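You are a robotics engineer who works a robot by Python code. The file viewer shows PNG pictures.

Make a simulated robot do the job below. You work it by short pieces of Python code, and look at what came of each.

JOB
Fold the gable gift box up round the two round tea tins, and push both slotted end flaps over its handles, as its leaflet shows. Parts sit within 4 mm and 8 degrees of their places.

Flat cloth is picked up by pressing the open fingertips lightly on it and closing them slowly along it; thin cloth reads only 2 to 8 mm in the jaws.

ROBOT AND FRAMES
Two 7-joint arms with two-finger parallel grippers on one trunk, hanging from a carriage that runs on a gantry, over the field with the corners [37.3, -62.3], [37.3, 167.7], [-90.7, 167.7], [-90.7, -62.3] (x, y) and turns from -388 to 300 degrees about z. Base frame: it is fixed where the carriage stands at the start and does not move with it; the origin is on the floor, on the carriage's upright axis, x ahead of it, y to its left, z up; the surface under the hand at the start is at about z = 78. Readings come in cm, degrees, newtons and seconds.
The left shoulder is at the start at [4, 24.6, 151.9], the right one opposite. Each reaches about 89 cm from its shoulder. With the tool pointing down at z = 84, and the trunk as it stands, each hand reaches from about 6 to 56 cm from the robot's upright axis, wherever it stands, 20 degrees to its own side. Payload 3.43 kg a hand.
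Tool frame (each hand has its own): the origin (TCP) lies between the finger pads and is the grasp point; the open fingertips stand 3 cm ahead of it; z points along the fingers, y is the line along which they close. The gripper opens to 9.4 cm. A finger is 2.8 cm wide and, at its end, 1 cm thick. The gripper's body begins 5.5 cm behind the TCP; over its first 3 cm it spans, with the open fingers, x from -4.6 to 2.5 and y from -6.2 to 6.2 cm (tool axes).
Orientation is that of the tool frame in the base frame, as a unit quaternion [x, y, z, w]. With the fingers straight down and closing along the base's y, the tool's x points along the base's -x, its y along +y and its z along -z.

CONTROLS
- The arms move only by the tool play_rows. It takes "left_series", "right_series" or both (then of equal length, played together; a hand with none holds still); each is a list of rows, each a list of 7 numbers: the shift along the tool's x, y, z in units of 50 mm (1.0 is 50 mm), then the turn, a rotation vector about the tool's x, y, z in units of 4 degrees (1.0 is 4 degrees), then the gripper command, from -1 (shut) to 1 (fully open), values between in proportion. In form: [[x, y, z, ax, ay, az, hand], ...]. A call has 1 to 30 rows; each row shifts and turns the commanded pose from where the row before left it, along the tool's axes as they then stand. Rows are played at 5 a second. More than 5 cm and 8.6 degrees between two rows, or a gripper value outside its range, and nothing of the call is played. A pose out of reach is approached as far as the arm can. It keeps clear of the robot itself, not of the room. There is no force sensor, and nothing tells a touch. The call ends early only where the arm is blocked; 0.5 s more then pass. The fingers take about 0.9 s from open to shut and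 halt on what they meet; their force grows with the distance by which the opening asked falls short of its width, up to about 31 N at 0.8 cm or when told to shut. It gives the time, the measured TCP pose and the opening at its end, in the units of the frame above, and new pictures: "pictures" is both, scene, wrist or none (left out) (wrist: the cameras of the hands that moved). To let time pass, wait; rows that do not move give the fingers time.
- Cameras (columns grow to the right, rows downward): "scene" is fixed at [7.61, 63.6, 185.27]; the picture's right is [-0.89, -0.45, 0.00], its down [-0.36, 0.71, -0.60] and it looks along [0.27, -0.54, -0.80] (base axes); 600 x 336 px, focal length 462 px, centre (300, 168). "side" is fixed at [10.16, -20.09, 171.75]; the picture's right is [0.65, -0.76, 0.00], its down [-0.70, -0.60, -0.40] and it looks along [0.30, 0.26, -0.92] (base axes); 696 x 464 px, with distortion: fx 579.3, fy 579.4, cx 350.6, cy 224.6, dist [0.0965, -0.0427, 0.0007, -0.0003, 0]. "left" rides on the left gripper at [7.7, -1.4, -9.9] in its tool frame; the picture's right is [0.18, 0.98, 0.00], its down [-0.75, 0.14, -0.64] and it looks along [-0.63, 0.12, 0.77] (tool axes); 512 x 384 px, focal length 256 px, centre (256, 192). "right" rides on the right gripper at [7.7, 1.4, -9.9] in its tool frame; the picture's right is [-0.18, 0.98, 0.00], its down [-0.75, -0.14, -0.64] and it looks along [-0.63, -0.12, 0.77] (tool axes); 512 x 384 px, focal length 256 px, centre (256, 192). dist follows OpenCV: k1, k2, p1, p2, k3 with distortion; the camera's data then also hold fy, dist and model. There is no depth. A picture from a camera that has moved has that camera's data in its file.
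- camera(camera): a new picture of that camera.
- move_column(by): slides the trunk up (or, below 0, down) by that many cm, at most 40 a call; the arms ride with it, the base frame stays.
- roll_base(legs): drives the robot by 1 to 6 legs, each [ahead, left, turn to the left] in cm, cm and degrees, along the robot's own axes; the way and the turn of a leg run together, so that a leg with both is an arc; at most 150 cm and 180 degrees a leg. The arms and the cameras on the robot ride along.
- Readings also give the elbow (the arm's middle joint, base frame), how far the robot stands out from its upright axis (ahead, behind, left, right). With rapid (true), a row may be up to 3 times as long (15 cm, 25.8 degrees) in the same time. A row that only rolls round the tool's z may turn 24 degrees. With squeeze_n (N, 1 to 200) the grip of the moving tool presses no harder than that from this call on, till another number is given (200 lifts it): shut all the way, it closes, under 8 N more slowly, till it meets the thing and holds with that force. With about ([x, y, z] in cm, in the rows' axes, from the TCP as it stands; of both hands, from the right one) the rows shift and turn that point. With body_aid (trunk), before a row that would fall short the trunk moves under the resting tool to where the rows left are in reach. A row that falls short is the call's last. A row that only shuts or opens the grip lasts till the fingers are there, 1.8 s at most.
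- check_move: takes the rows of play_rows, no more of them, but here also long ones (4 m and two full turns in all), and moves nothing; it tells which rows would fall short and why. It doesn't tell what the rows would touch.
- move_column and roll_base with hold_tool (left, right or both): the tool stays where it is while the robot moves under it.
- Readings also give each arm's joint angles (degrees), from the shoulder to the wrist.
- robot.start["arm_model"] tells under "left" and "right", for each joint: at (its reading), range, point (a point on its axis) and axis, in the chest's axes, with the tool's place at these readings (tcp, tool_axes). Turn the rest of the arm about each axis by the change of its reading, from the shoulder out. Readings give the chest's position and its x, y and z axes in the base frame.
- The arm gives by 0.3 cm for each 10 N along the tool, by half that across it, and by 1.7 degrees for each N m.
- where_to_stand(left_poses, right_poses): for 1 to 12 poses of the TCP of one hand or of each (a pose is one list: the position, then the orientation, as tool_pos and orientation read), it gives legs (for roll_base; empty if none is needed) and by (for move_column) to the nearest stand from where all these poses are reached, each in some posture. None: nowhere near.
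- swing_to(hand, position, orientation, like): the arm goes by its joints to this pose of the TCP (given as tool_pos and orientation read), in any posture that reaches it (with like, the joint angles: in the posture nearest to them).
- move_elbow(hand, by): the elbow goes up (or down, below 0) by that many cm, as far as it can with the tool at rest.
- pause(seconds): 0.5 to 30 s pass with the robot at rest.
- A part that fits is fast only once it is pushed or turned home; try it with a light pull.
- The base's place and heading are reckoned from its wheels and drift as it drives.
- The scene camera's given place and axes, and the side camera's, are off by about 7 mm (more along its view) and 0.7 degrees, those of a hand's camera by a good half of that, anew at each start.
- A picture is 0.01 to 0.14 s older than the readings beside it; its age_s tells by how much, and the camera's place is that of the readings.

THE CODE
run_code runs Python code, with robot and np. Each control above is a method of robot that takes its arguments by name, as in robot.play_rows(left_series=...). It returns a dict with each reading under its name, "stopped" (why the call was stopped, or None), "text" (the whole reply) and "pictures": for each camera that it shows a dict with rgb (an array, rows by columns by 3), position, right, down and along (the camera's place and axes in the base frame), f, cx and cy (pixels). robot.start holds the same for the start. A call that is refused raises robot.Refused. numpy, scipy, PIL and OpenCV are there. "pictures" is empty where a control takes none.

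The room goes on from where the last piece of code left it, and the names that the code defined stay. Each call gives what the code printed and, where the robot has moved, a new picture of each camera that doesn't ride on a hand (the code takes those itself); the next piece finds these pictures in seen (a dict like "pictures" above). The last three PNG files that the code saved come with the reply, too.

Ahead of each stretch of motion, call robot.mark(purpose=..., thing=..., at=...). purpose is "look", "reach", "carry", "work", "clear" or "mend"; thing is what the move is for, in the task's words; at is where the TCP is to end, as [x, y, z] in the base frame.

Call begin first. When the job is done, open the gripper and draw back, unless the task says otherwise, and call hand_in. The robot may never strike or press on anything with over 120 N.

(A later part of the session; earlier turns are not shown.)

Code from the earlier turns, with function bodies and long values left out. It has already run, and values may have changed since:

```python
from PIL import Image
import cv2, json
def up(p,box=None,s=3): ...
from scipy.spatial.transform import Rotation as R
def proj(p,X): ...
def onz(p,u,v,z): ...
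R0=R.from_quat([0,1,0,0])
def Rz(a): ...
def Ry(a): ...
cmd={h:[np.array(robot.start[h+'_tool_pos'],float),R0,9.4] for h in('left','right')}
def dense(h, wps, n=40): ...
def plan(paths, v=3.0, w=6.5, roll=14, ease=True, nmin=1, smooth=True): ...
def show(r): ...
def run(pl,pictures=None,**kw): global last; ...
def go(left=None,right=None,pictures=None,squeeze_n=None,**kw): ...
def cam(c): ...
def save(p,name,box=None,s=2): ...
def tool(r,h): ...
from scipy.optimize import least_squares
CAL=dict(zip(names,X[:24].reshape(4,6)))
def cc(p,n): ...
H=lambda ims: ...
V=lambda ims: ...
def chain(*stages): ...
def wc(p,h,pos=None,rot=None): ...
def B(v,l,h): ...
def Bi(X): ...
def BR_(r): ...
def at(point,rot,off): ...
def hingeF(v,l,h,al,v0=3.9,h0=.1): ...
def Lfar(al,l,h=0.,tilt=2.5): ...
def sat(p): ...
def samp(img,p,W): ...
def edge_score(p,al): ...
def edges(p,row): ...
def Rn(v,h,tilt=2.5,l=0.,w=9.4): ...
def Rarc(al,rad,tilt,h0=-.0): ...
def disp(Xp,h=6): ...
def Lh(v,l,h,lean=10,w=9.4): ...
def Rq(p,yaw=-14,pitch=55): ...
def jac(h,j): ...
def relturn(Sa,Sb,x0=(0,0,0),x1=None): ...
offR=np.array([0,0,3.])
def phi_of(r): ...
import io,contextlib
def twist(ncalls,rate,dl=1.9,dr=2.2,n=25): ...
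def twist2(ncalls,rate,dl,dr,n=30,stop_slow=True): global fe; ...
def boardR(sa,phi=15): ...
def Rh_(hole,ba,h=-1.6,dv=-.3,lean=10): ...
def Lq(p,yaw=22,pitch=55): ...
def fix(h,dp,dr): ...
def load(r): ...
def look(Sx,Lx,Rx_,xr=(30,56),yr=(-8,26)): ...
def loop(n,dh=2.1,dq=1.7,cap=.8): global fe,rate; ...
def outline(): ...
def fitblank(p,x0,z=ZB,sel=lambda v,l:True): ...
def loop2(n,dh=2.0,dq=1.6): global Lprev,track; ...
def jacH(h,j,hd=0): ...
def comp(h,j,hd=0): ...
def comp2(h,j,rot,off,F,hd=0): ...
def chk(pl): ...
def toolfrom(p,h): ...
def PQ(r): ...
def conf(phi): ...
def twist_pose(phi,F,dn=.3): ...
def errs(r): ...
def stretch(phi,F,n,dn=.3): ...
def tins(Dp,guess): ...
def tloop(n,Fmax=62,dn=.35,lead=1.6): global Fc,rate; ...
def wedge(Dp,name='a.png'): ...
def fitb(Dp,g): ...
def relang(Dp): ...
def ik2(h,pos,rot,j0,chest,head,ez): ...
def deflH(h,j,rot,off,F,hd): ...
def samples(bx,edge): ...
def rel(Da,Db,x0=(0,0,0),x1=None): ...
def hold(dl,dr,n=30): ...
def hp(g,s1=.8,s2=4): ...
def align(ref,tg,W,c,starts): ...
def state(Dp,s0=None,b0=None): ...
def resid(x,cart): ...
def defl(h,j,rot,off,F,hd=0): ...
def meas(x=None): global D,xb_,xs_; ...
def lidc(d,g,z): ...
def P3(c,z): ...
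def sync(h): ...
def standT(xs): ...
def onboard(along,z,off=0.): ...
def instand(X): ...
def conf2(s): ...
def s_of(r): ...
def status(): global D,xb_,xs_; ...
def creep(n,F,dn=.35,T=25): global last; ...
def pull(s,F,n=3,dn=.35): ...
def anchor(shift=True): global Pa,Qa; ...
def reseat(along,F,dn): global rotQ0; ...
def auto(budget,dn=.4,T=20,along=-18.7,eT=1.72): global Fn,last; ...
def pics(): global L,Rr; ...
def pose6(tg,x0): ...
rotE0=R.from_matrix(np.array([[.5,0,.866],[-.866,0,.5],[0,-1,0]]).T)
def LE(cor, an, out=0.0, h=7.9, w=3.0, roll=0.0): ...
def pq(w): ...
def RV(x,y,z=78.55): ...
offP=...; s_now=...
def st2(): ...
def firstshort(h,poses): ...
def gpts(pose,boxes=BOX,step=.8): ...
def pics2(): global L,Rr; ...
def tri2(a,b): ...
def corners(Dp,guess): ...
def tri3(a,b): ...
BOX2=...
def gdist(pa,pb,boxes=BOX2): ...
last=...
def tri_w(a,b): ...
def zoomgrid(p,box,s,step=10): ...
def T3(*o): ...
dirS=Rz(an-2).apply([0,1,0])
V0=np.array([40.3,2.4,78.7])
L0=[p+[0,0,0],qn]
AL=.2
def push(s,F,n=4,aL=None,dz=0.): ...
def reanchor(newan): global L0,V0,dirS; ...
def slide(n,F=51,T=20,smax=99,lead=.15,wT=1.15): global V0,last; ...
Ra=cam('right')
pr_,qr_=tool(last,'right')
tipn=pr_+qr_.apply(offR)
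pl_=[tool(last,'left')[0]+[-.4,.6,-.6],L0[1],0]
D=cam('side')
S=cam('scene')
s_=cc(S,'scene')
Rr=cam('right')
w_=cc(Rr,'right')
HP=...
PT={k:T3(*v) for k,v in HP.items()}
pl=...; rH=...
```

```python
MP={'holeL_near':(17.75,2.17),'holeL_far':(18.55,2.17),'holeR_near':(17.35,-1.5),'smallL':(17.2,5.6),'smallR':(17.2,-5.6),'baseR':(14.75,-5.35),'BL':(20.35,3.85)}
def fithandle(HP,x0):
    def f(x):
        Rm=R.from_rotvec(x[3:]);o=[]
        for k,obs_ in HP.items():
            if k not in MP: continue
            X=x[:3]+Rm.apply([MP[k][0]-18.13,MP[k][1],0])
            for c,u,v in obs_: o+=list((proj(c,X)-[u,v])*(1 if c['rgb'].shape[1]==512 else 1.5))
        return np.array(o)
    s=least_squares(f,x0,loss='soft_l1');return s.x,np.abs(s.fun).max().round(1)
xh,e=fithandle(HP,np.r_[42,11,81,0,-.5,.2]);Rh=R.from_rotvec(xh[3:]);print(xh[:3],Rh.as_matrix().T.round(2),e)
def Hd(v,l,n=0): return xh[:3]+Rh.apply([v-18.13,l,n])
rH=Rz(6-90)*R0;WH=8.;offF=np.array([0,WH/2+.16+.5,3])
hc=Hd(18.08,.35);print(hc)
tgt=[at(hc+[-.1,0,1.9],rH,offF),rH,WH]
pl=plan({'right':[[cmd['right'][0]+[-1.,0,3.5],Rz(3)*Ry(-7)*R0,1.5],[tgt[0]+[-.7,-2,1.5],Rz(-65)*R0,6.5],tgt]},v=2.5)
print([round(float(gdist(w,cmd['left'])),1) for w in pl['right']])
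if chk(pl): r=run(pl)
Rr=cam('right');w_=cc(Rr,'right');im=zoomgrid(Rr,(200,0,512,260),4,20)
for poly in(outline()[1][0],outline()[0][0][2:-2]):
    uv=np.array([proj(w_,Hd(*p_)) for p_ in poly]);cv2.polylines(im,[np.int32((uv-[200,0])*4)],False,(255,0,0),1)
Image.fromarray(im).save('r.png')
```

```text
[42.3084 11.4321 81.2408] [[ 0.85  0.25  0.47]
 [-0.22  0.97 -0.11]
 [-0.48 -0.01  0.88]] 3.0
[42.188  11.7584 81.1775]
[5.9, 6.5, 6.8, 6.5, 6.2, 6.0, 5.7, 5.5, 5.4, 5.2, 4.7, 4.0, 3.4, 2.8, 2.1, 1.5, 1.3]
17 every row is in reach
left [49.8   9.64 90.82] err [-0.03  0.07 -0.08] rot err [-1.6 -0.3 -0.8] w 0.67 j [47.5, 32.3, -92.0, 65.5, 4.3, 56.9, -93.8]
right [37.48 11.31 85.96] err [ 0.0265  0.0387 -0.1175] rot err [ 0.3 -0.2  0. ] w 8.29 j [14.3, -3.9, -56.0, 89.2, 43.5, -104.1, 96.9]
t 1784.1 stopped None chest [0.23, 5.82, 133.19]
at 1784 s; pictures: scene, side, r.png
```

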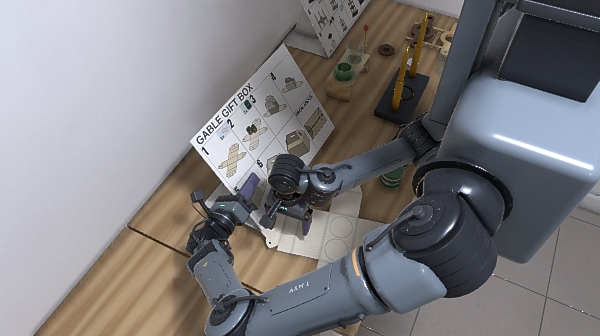

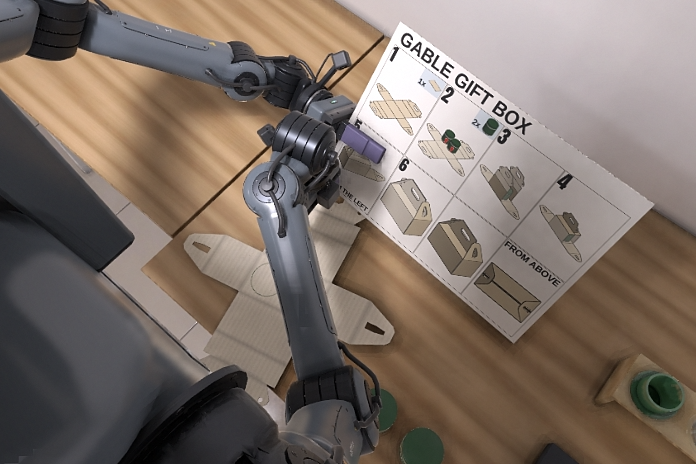

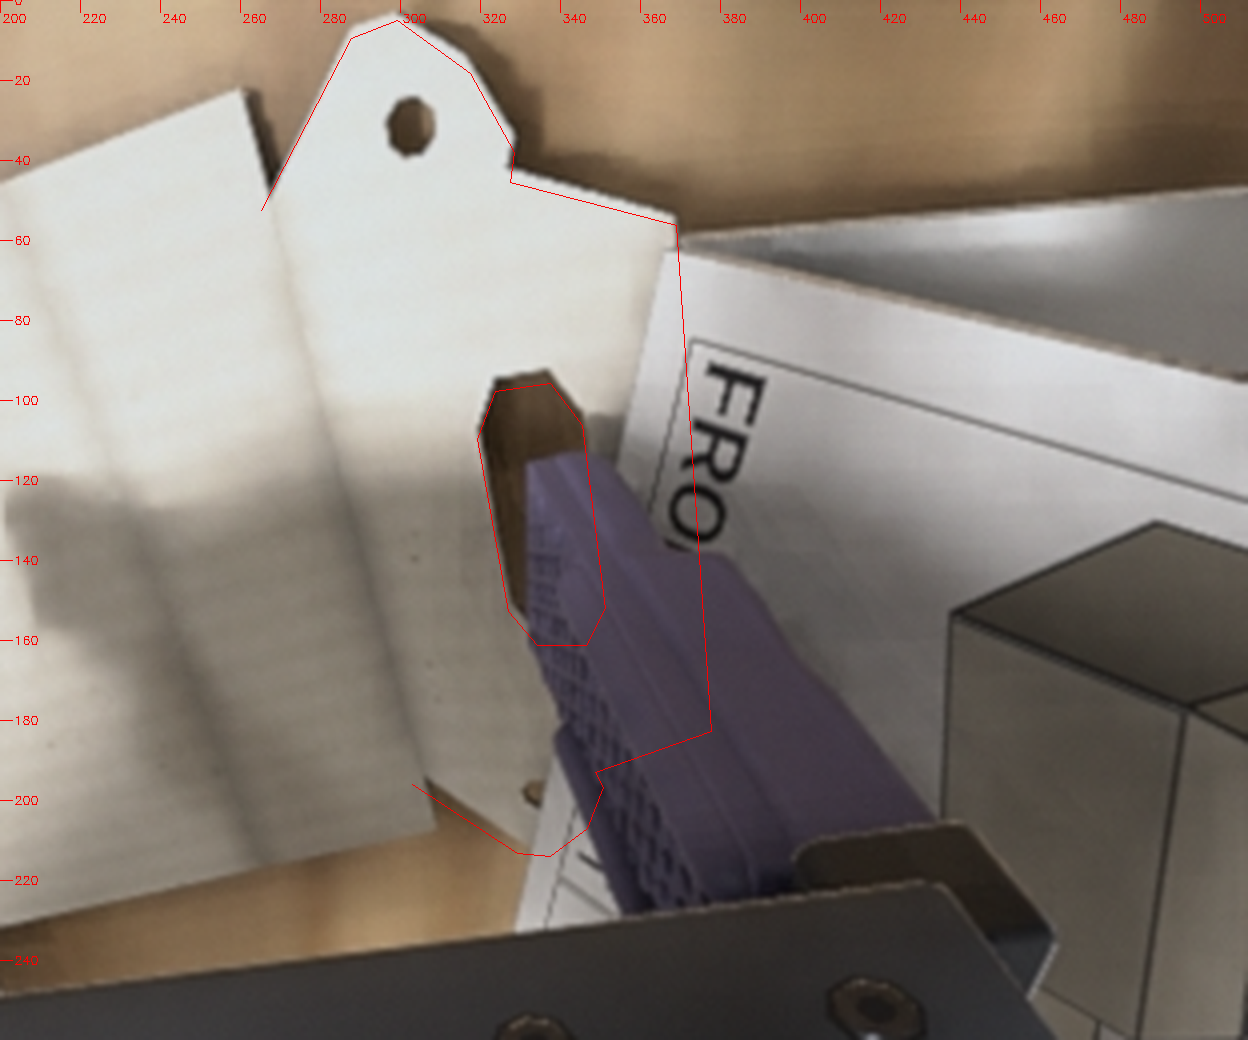

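```python
hc=Hd(18.08,.42)
pLn=tool(last,'left')
for WH_,be in((8,0),(8,3),(3,0),(3,6),(9.4,0)):
    rot=Rz(6)*Ry(-be)*Rz(-90)*R0;o_=[0,WH_/2+.66,3];B3=[((-1.5,1.5),(-WH_/2-1.3,WH_/2+1.3),(1,3)),((-1.8,1.8),(-WH_/2-2,WH_/2+2),(-5.5,1)),((-2.2,2.5),(-max(5.2,WH_/2+1.6),max(5.2,WH_/2+1.6)),(-7.3,-5.5))]+BOX2[3:]
    def gd(pa,pb):
        X=pb[1].inv().apply(gpts(pa,B3)-pb[0]);return min(np.linalg.norm(np.maximum(0,np.maximum(np.array(b)[:,0]-X,X-np.array(b)[:,1])),axis=1).min() for b in BOX2)
    print(WH_,be,[round(float(gd([at(hc+[0,k,-.9],rot,o_),rot],pLn)),1) for k in(0,1,2,3,4,5,6,7,8,10)])
save(cam('left'),'l.png',None,2);save(cam('scene'),'s.png',(200,130,350,280),6)
```

```text
8 0 [2.2, 2.0, 2.0, 1.9, 1.9, 1.8, 1.8, 1.7, 1.6, 1.4]
8 3 [2.5, 2.4, 2.3, 2.2, 2.2, 2.1, 2.0, 2.0, 1.9, 1.8]
3 0 [0.8, 0.5, 0.4, 0.3, 0.2, 0.1, 0.0, 0.0, 0.0, 0.0]
3 6 [1.4, 1.2, 1.2, 1.1, 1.1, 1.0, 0.6, 0.5, 0.4, 0.2]
9.4 0 [2.2, 2.0, 2.0, 1.9, 1.9, 1.8, 1.8, 1.7, 1.6, 1.4]
at 1788 s; pictures: l.png, s.png
```

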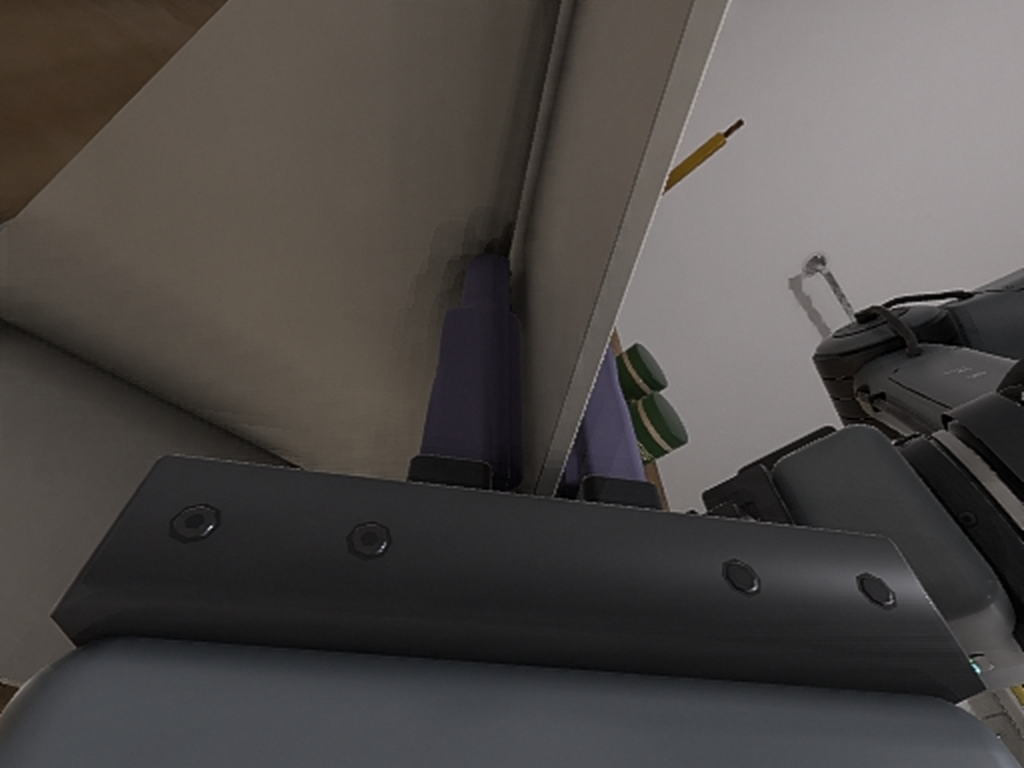

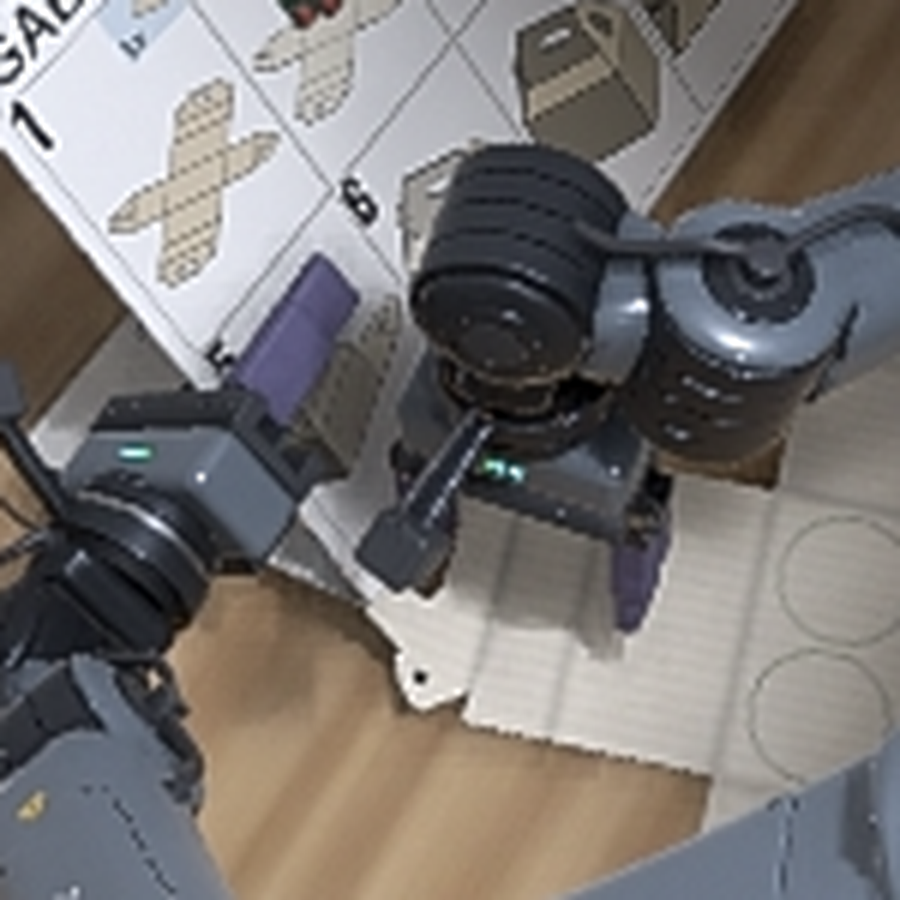

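```python
fix('right',np.array([0,0,-.1]),[.2,-.1,0])
rotV=Rz(6)*Ry(-3)*Rz(-90)*R0;offF=np.array([0,WH/2+.66,3])
def RV(x,y,z): return [at([x,y,z],rotV,offF),rotV,WH]
V0=hc+[0,.1,-.95]
robot.mark(purpose='mend',thing='far handle wedged under the leaflet stand',at=[float(x) for x in RV(*V0)[0]])
r=go(right=[RV(*(V0+[-.1,0,1.7])),RV(*V0)],v=.5);R_i=cam('right')
L0=[np.array(cmd['left'][0]),cmd['left'][1]];dirS=Rz(-4).apply([0,1,0]);uS=Rz(87).apply([1,0,0]);AL=.5;offV=np.array([1.4,4.66,2.]);V0=V0+[0,.3,0];rotV0=rotV
def push(s,F,n=4,dz=0.):
    dl=defl('left',last['left_joint angles'],L0[1],offP,F*uS);dr=defl('right',last['right_joint angles'],rotV,offV,-F*uS)
    a=[L0[0]-AL*s*dirS+[0,0,dz]-dl[0],R.from_rotvec(-np.radians(dl[2]))*L0[1],0]
    b=[at(V0+(1-AL)*s*dirS,rotV,offF)-dr[0],R.from_rotvec(-np.radians(dr[2]))*rotV,WH]
    pl=plan({'left':[a],'right':[b]},v=.25,nmin=n,ease=False)
    with contextlib.redirect_stdout(io.StringIO()) as o: r=run(pl)
    if r['stopped']: print(r['stopped']);sync('left');sync('right')
    return r
def s_now(r):
    p,q=tool(r,'right');return float((p+q.apply(offF)-V0)@dirS-(np.array(r['left_tool_pos'])-L0[0])@dirS)
def st2():
    e=errs(last);p,q=tool(last,'right')
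    print('t %.0f s %.2f eL %s eR %s rotR %s tip %s L %s w %.2f %.2f'%(last['time'],s_now(last),e[0].round(2),e[1].round(2),np.degrees((q*cmd['right'][1].inv()).as_rotvec()).round(1),(p+q.apply(offF)).round(2),last['left_tool_pos'],last['left_gripper_width'],last['right_gripper_width']))
def rz_(p): return np.array(up(p,(250,0,450,230),3.3))
ims=[rz_(R_i)]
if np.abs(errs(r)[1]).max()<.35:
    r=push(.3,30);st2();r=push(s_now(last)+.1,36);st2();ims.append(rz_(cam('right')))
Image.fromarray(H(ims)).save('r.png')
```

```text
left [49.84  9.61 90.62] err [ 0.01  0.04 -0.28] rot err [-1.4 -1.  -0.8] w 0.73 j [47.5, 32.2, -92.3, 65.4, 4.5, 56.7, -94.4]
right [37.42 11.42 83.1 ] err [ 0.0319 -0.0033  0.1284] rot err [-0.2 -0.3 -0. ] w 8.01 j [11.6, -4.4, -55.9, 86.5, 43.6, -96.5, 96.3]
t 1789.7 stopped None chest [0.22, 5.82, 133.19]
t 1791 s 1.24 eL [ 0.16  0.55 -0.27] eR [ 0.17 -0.15  0.2 ] rotR [-0.6 -0.6 -1.1] tip [42.36 13.02 80.64] L [49.82, 9.13, 90.82] w 0.78 7.94
t 1792 s 2.96 eL [ 0.33  0.36 -0.05] eR [ 0.05 -0.03  0.24] rotR [-0.5 -0.3 -0.8] tip [42.25 13.87 80.7 ] L [49.93, 8.25, 91.08] w 0.84 7.94
at 1792 s; pictures: scene, side, r.png
```

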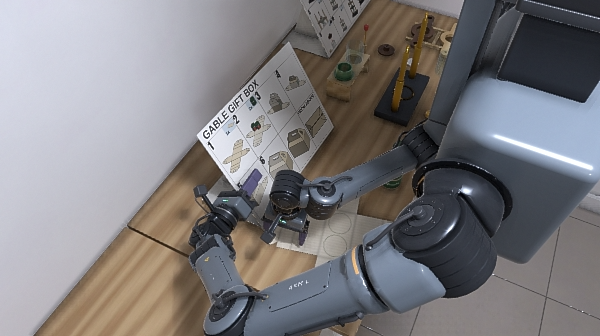

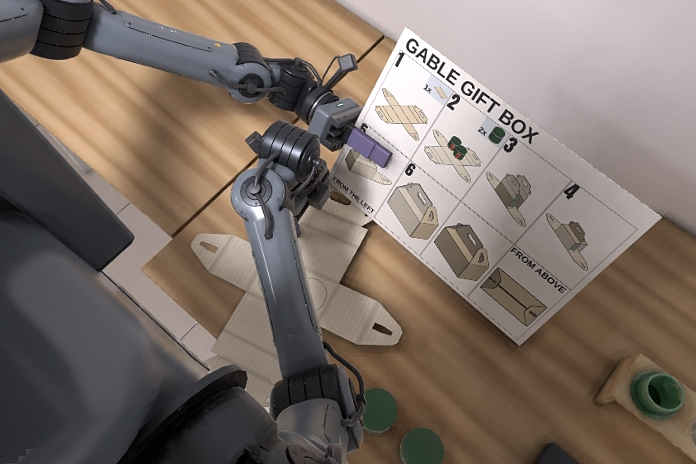

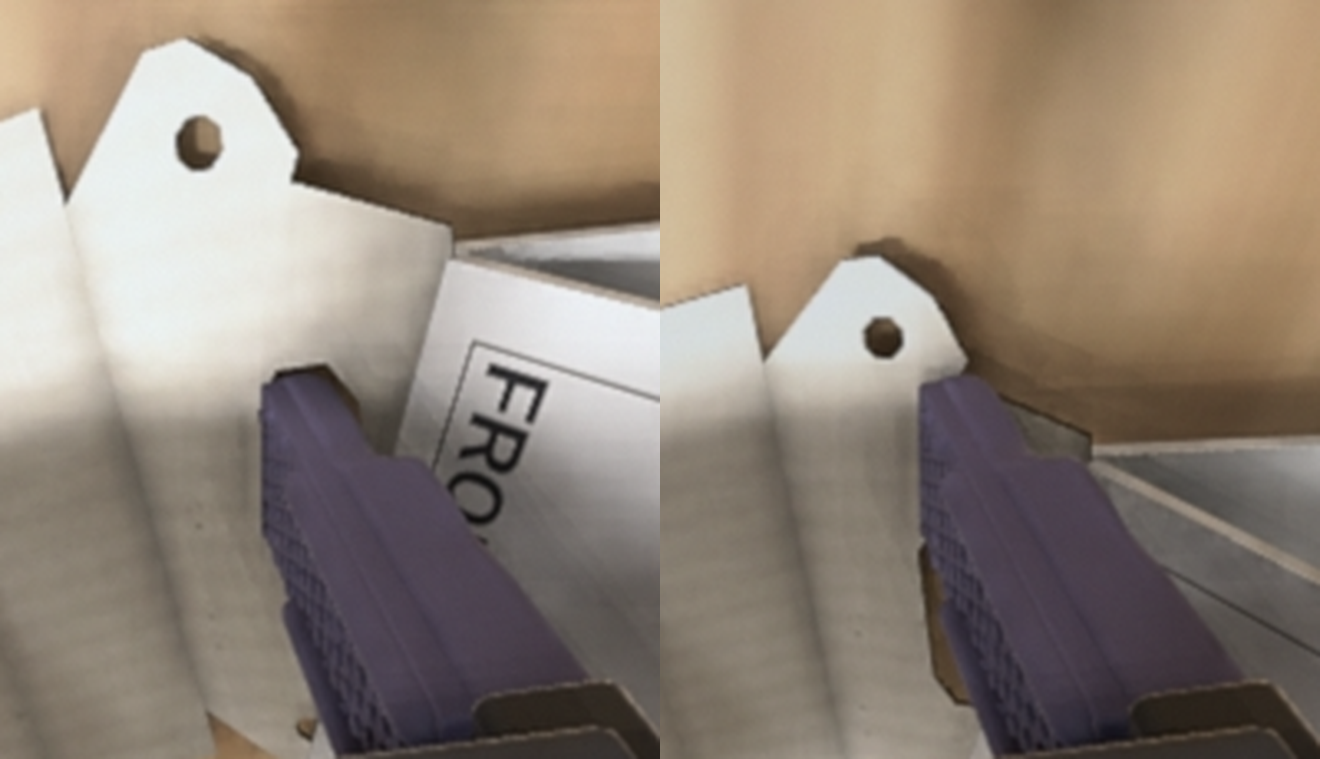

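```python
import inspect
ps={c:cam(c) for c in('scene','side','left','right')}
Image.fromarray(V([H([np.array(up(ps['scene'],None,1.4)),np.array(up(ps['side'],None,1.1))]),H([np.array(up(ps['left'],None,1.6)),np.array(up(ps['right'],None,1.6))])])).save('a.png')
save(ps['right'],'b.png',None,3)
show(last)
```

```text
left [49.93  8.25 91.08] err [ 0.3336  0.3582 -0.0543] rot err [-0.2 -1.3 -0.5] w 0.84 j [48.2, 31.4, -92.7, 66.2, 4.1, 54.7, -94.6]
right [37.47 13.12 83.4 ] err [ 0.0472 -0.0252  0.2423] rot err [-0.5 -0.3 -0.8] w 7.94 j [12.6, -6.2, -56.8, 84.4, 42.2, -96.1, 95.2]
t 1792.4 stopped None chest [0.16, 5.81, 133.22]
at 1796 s; pictures: a.png, b.png
```

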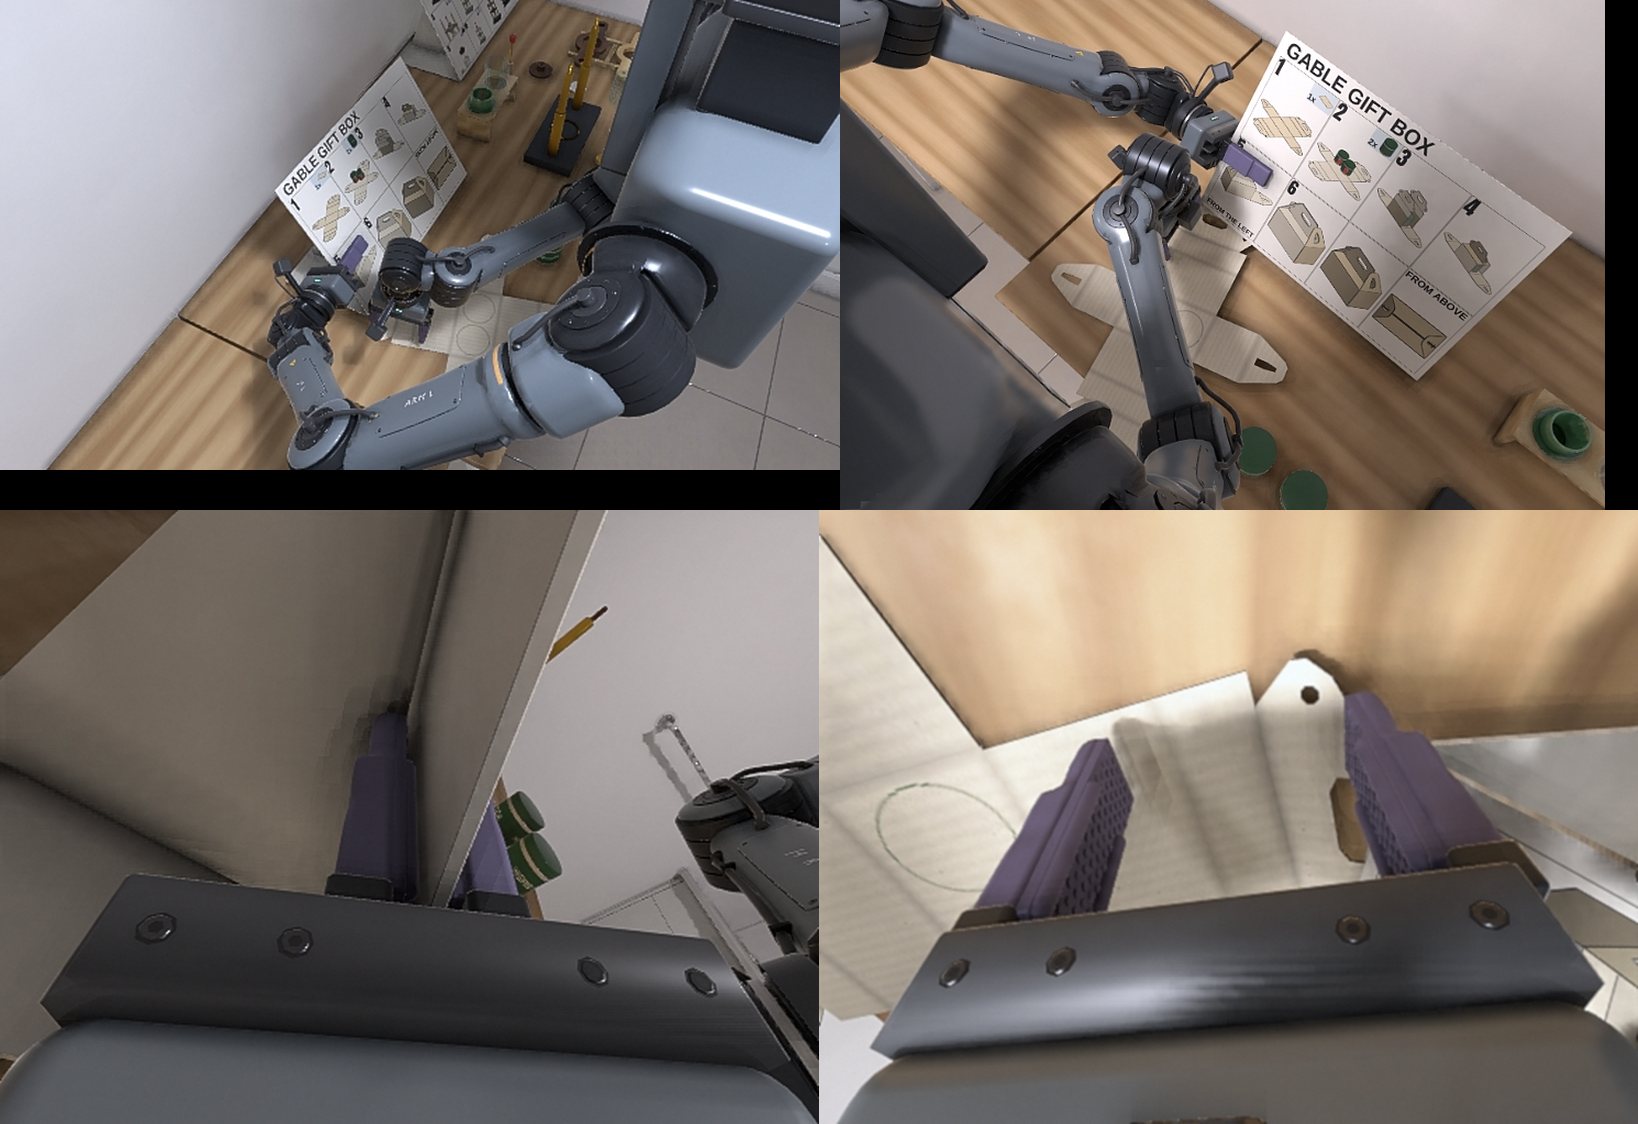

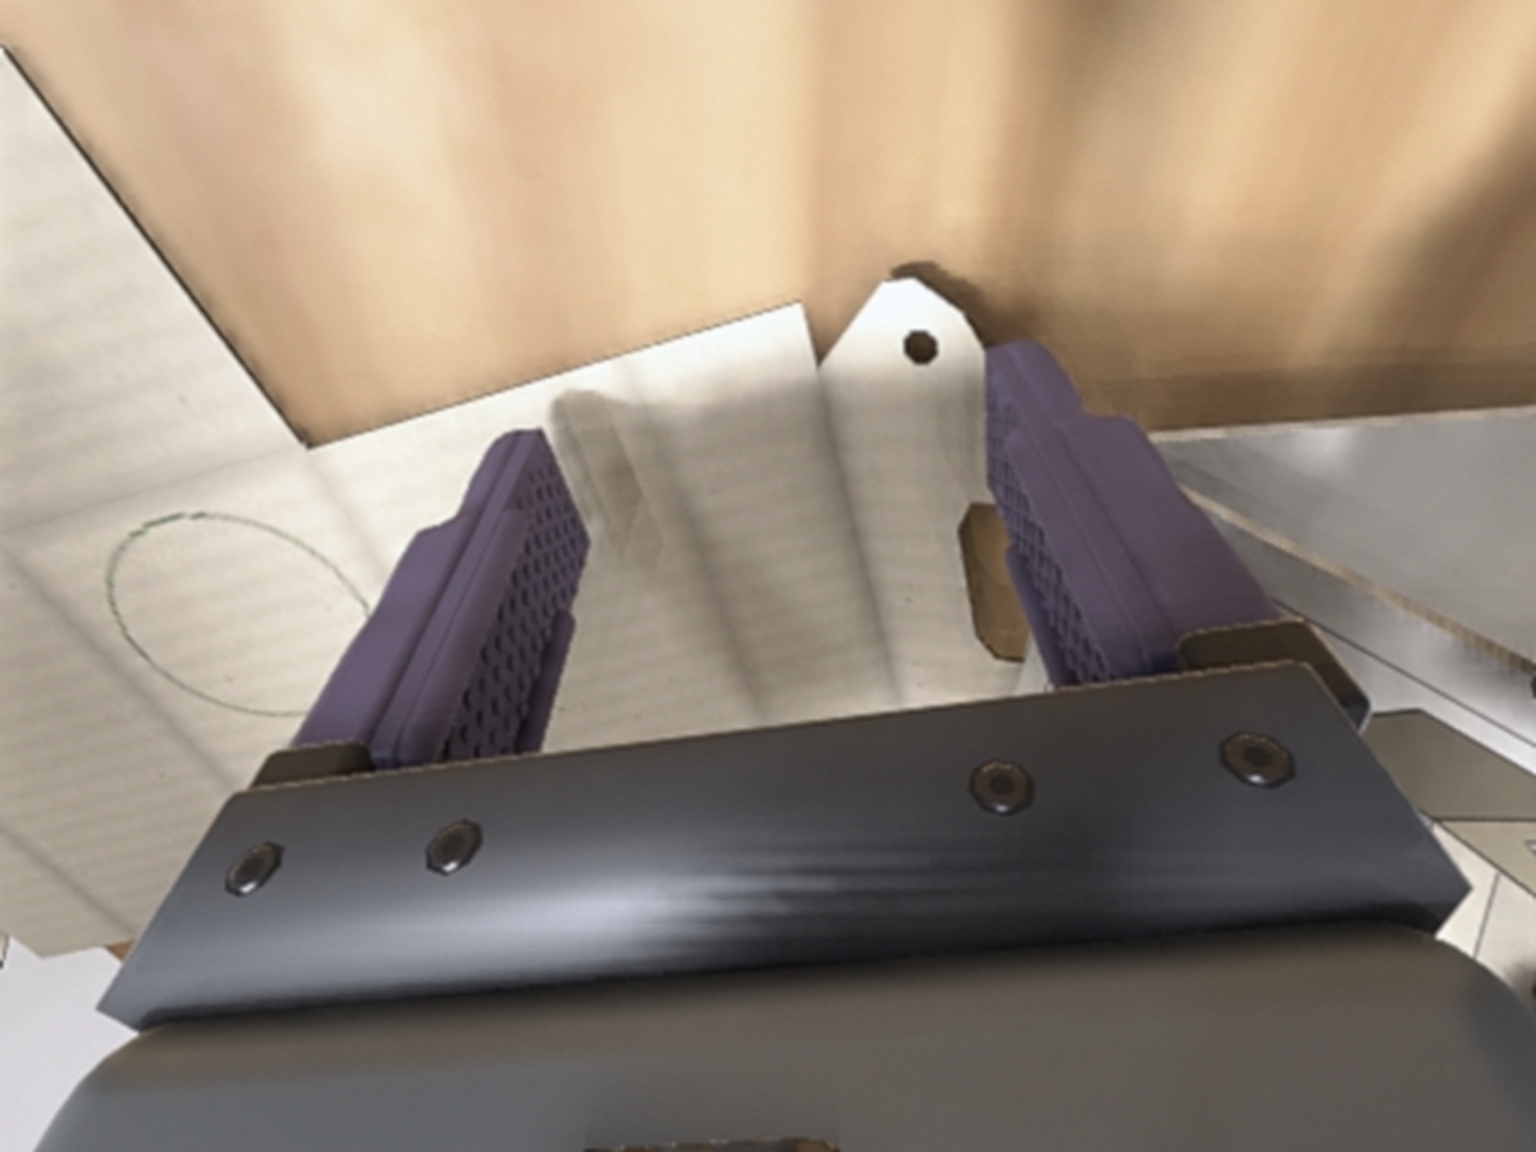

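```python
print(BOX2);print('offF',offF,'offP',offP,'offV',offV,'dirS',dirS,'uS',uS,'V0',V0,'L0',L0[0],L0[1].as_rotvec(degrees=True))
print(MP);print(xh,Rh.as_euler('zyx',degrees=True))
print(rotE0.as_matrix().round(2))
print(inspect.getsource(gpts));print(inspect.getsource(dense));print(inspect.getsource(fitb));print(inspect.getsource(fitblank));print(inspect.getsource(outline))
print(CAL)
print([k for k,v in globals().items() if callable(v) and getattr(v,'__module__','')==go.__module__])
```

```text
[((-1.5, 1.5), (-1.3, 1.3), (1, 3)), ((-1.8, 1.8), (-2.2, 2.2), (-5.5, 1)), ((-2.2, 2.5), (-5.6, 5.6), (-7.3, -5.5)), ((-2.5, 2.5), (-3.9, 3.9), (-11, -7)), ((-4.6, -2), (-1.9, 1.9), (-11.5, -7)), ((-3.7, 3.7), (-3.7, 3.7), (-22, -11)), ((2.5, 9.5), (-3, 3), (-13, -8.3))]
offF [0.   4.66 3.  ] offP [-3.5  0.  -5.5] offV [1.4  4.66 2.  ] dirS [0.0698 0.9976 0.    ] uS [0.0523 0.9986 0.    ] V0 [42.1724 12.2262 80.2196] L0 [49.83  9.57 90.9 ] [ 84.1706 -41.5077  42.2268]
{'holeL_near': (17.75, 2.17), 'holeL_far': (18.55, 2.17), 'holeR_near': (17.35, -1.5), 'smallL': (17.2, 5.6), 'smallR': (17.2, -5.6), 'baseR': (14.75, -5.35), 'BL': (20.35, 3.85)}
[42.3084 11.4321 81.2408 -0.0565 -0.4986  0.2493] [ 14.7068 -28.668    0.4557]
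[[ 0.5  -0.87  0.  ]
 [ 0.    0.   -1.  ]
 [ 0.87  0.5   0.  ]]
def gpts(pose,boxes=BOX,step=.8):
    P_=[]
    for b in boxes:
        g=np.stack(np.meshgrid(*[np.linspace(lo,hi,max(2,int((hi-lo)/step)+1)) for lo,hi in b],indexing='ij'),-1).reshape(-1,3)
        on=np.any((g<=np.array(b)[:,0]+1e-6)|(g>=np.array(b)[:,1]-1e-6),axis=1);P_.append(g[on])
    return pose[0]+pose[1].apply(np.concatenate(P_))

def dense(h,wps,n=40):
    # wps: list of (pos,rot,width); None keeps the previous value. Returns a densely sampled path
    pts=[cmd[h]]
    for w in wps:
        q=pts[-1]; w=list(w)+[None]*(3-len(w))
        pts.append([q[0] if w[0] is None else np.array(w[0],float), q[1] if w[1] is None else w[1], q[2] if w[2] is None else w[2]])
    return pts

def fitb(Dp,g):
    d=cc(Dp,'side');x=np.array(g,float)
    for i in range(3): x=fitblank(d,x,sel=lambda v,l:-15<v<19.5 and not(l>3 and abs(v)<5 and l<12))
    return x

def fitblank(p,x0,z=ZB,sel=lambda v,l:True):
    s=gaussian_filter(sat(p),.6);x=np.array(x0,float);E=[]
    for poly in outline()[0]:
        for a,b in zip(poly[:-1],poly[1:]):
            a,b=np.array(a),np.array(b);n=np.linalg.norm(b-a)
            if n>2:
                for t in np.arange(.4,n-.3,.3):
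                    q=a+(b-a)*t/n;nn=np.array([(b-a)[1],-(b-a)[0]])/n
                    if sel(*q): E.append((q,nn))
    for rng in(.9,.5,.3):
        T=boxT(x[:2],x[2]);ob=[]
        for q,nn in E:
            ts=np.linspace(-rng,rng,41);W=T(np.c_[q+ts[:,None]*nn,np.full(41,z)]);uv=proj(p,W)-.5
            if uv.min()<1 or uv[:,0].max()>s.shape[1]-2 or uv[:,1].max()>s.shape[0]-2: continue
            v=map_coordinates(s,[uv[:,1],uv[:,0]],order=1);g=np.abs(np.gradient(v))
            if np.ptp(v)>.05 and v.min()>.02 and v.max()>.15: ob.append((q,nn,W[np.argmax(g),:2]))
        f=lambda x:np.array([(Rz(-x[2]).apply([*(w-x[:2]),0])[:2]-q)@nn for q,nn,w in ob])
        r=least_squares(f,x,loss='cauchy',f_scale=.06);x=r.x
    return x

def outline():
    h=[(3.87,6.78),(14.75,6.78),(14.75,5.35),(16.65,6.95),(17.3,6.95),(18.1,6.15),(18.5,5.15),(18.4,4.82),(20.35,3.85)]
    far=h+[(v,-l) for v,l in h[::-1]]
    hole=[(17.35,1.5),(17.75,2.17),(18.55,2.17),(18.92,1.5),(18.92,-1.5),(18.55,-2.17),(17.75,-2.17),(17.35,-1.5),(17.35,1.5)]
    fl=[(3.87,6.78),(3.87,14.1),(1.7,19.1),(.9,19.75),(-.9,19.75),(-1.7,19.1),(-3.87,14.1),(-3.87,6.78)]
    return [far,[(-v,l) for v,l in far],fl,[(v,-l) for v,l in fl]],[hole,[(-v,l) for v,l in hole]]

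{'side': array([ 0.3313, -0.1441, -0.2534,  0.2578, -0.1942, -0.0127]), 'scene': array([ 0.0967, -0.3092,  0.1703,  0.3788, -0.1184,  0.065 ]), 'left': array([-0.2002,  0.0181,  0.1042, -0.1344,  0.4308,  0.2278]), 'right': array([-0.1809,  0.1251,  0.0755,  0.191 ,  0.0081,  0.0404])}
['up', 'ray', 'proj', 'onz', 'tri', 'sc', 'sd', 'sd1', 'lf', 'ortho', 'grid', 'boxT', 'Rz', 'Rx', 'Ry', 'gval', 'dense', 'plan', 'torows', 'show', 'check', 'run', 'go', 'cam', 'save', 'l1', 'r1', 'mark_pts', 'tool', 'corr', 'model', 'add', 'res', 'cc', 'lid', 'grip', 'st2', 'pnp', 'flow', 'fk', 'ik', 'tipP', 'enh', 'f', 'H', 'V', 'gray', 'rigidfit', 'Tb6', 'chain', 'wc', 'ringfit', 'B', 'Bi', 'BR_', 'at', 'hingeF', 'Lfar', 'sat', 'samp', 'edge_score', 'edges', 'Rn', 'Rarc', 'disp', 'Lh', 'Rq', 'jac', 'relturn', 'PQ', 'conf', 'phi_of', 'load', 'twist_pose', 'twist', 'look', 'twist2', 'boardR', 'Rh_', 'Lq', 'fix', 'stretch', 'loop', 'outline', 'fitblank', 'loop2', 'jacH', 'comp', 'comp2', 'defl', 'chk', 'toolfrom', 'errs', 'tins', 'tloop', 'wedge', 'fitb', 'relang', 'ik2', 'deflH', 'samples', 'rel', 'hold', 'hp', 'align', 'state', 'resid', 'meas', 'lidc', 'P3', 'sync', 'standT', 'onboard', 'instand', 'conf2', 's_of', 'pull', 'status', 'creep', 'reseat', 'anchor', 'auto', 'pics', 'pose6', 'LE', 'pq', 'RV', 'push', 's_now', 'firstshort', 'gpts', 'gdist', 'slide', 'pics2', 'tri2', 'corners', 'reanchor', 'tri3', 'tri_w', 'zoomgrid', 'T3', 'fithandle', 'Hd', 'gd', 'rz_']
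at 1796 s; pictures: none, as the robot has not moved
```

```python
sync('right');cmd['right'][2]=8
p,q=tool(last,'right')
robot.mark(purpose='mend',thing='far handle of the box, wedged in the leaflet stand',at=[36.6,10.6,86.9])
pl=chain(({'right':[[p+[-.3,0,2.5],q,8],[p+[-.9,-2.5,3.5],q,8]]},dict(v=1.5)))
if chk(pl): run(pl)
last=robot.pause(seconds=2)
Ra=cam('right');Sa=cam('side');Ca=cam('scene')
Image.fromarray(zoomgrid(Ra,(180,60,512,300),4.5)).save('a.png')
Image.fromarray(H([np.array(up(Sa,(290,130,450,290),5)),np.array(up(Ca,(220,160,360,280),6))])).save('b.png')
```

```text
6 every row is in reach
left [49.82  7.69 90.95] err [ 0.2236 -0.2018 -0.1843] rot err [-0.7 -0.5  0.7] w 0.73 j [47.2, 31.5, -91.8, 67.0, 4.6, 53.4, -94.0]
right [36.6  10.61 86.57] err [ 0.03 -0.01 -0.33] rot err [0.2 0.4 0.7] w 8.01 j [14.1, -0.1, -59.5, 94.4, 43.5, -103.5, 96.2]
t 1797.1 stopped None chest [0.32, 5.8, 133.14]
at 1799 s; pictures: scene, side, a.png, b.png
```

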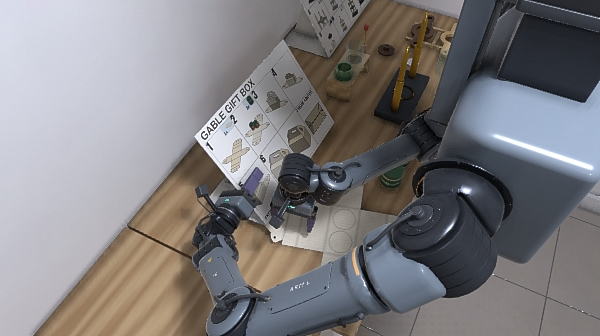

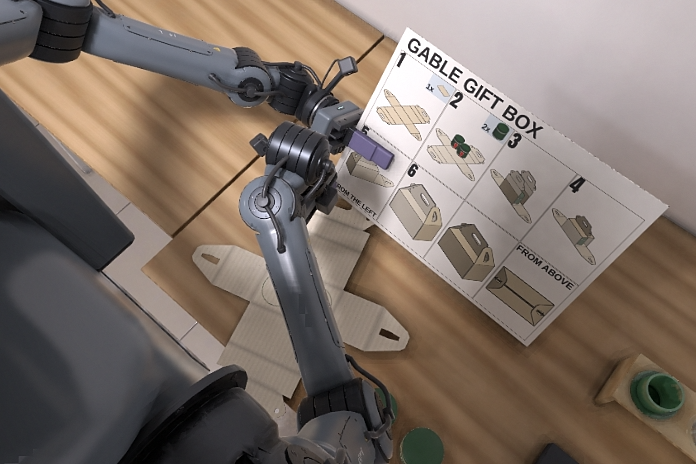

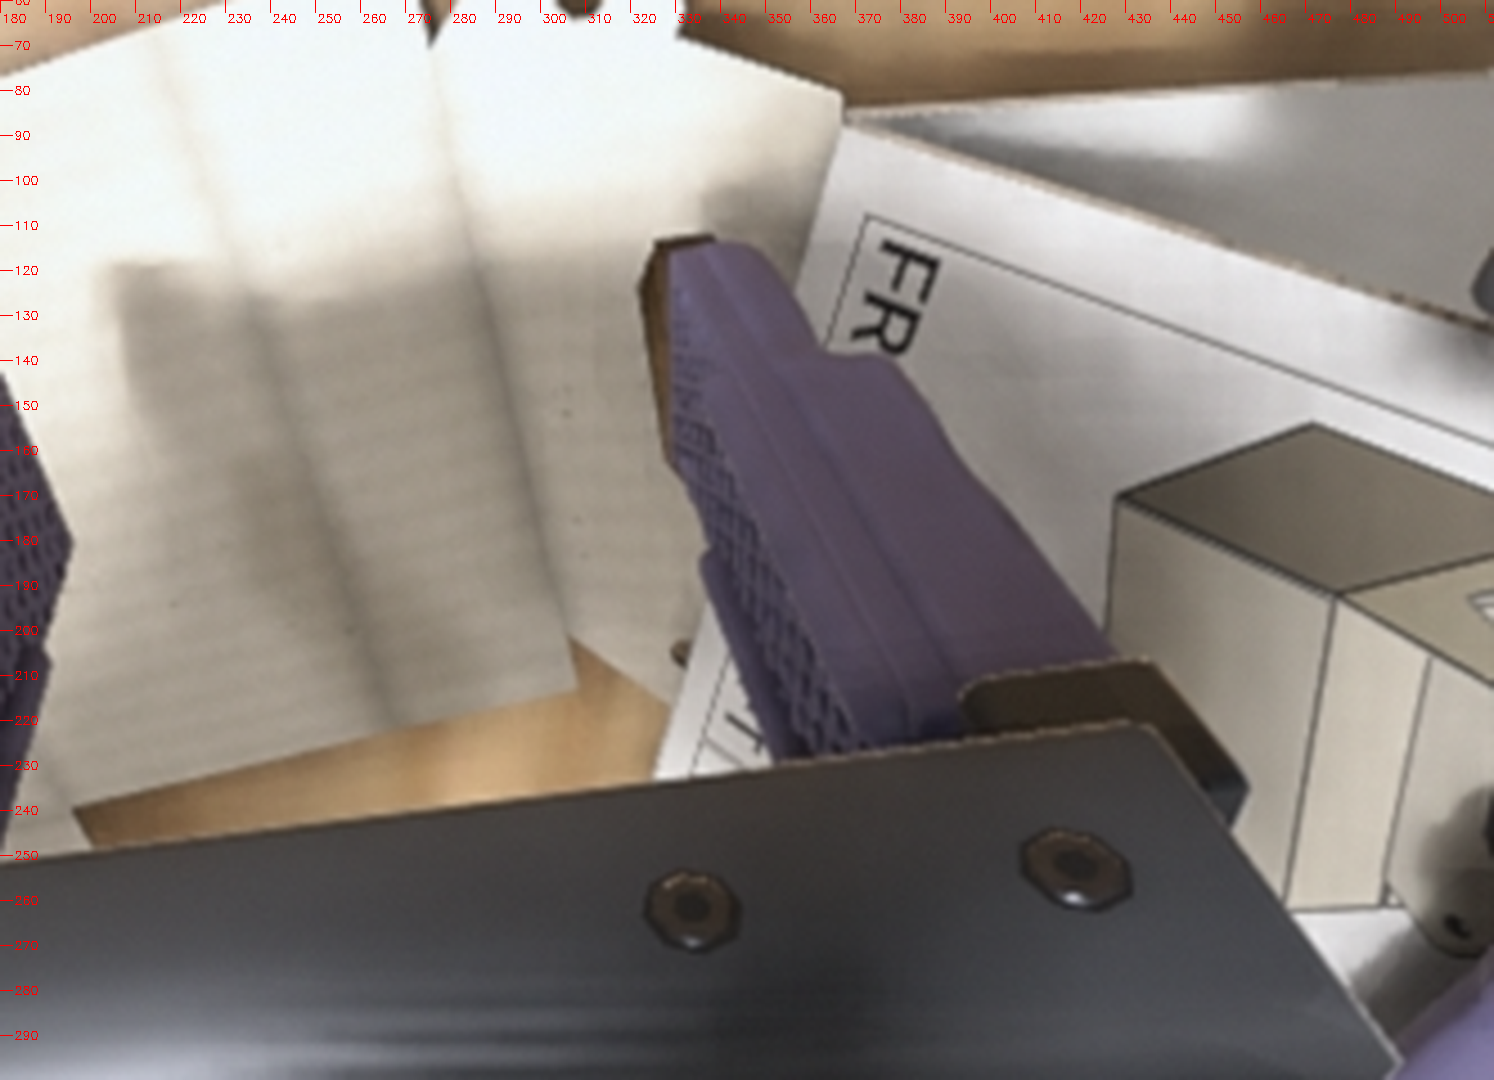

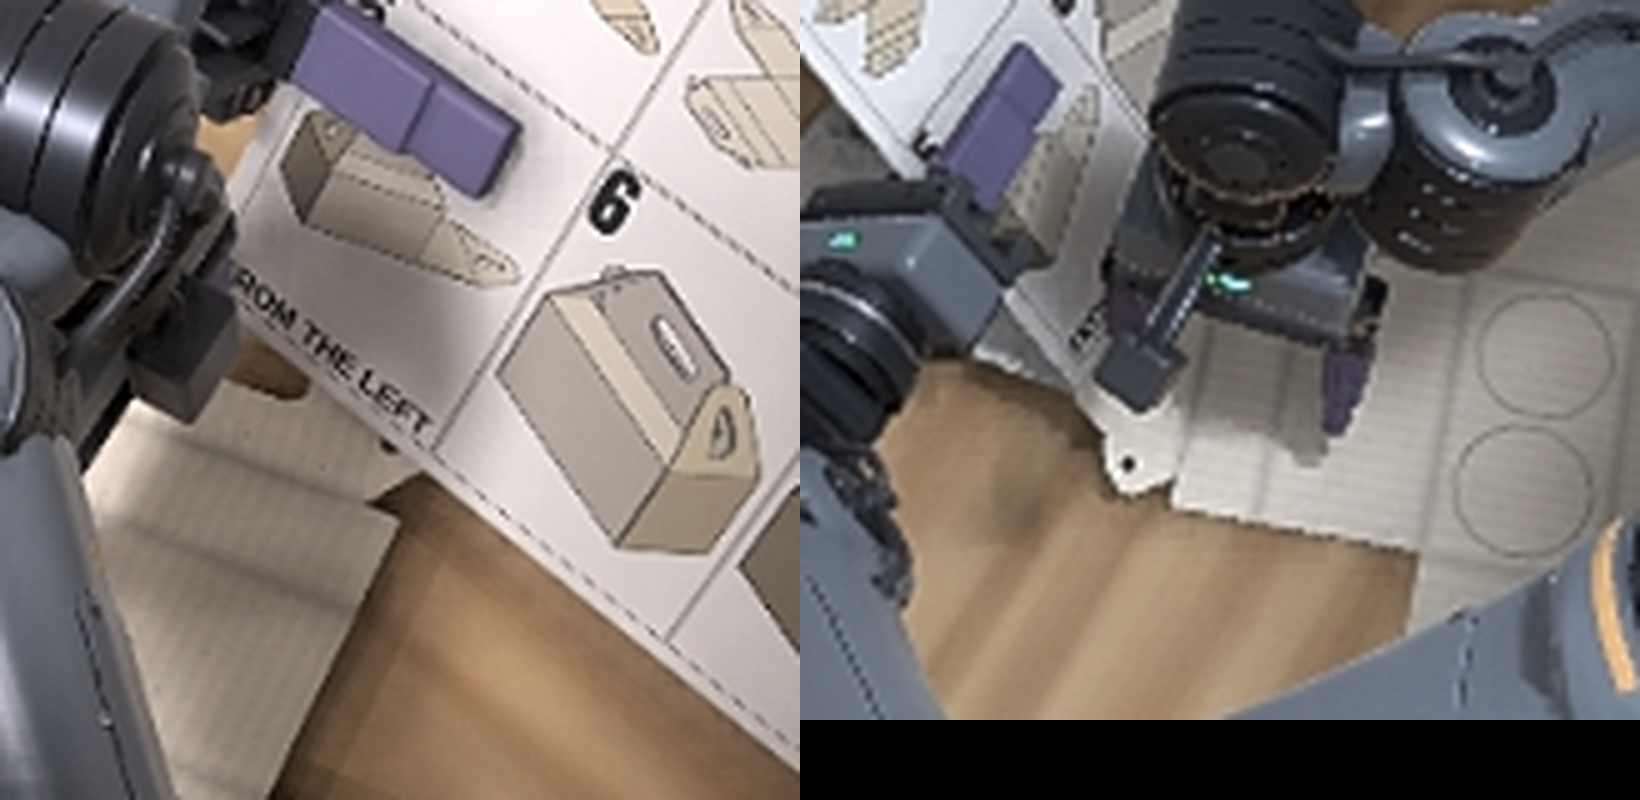

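```python
MP.update({'holeL_c':(17.35,1.5),'notchL':(18.4,4.82),'baseL':(14.75,5.35)})
r_=wc(Ra,'right') if len(inspect.signature(wc).parameters)==2 else cc(Ra,'right')
d_=cc(Sa,'side');s_=cc(Ca,'scene')
HP={'holeL_near':[(r_,325.6,113.8)],'holeL_far':[(r_,338.2,112.4)],'holeL_c':[(r_,322,124)],'BL':[(r_,367.3,80.7)],'notchL':[(r_,330.7,68.2)],'baseR':[(r_,306.7,201.1),(d_,362.6,230.4)],'baseL':[(r_,275.8,70)],'smallR':[(r_,331.8,205.1),(d_,367.8,219.2)],'smallL':[(r_,308.2,59.5),(s_,274.7,237.3)]}
xh,e=fithandle(HP,xh);Rh=R.from_rotvec(xh[3:]);print(xh,e,Rh.as_matrix().round(2))
for k in MP: print(k,Hd(*MP[k]).round(2))
print('roofcornerL',Hd(14.75,6.78).round(2),'roofcornerR',Hd(14.75,-6.78).round(2),'earR',Hd(17,-6.95).round(2),'BR',Hd(20.35,-3.85).round(2))
print('stand corner',onz(r_,367.3,87.1,82),onz(r_,367.3,87.1,81.5))
p,q=tool(last,'left');print('left axes',q.as_matrix().round(3))
Lc=cam('left');save(Lc,'a.png',None,2.5)
```

```text
[42.1698  9.7323 81.3595 -0.0443 -0.6292  0.3029] 1.4 [[ 0.77 -0.27 -0.59]
 [ 0.29  0.96 -0.05]
 [ 0.57 -0.13  0.81]]
holeL_near [41.3  11.69 80.85]
holeL_far [41.92 11.93 81.31]
holeR_near [41.97  8.07 81.11]
smallL [39.97 14.81 80.09]
smallR [42.94  4.11 81.57]
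baseR [41.    3.64 80.13]
BL [42.85 14.06 82.12]
holeL_c [41.17 10.94 80.71]
notchL [41.1  14.41 80.88]
baseL [38.16 13.85 78.72]
roofcornerL [37.78 15.22 78.53] roofcornerR [41.38  2.27 80.32] earR [43.15  2.76 81.63] BR [44.89  6.7  83.14]
stand corner [43.0263 13.6723 82.    ] [43.2707 13.509  81.5   ]
left axes [[ 0.588 -0.809  0.024]
 [ 0.016 -0.018 -1.   ]
 [ 0.809  0.588  0.003]]
at 1802 s; pictures: a.png
```

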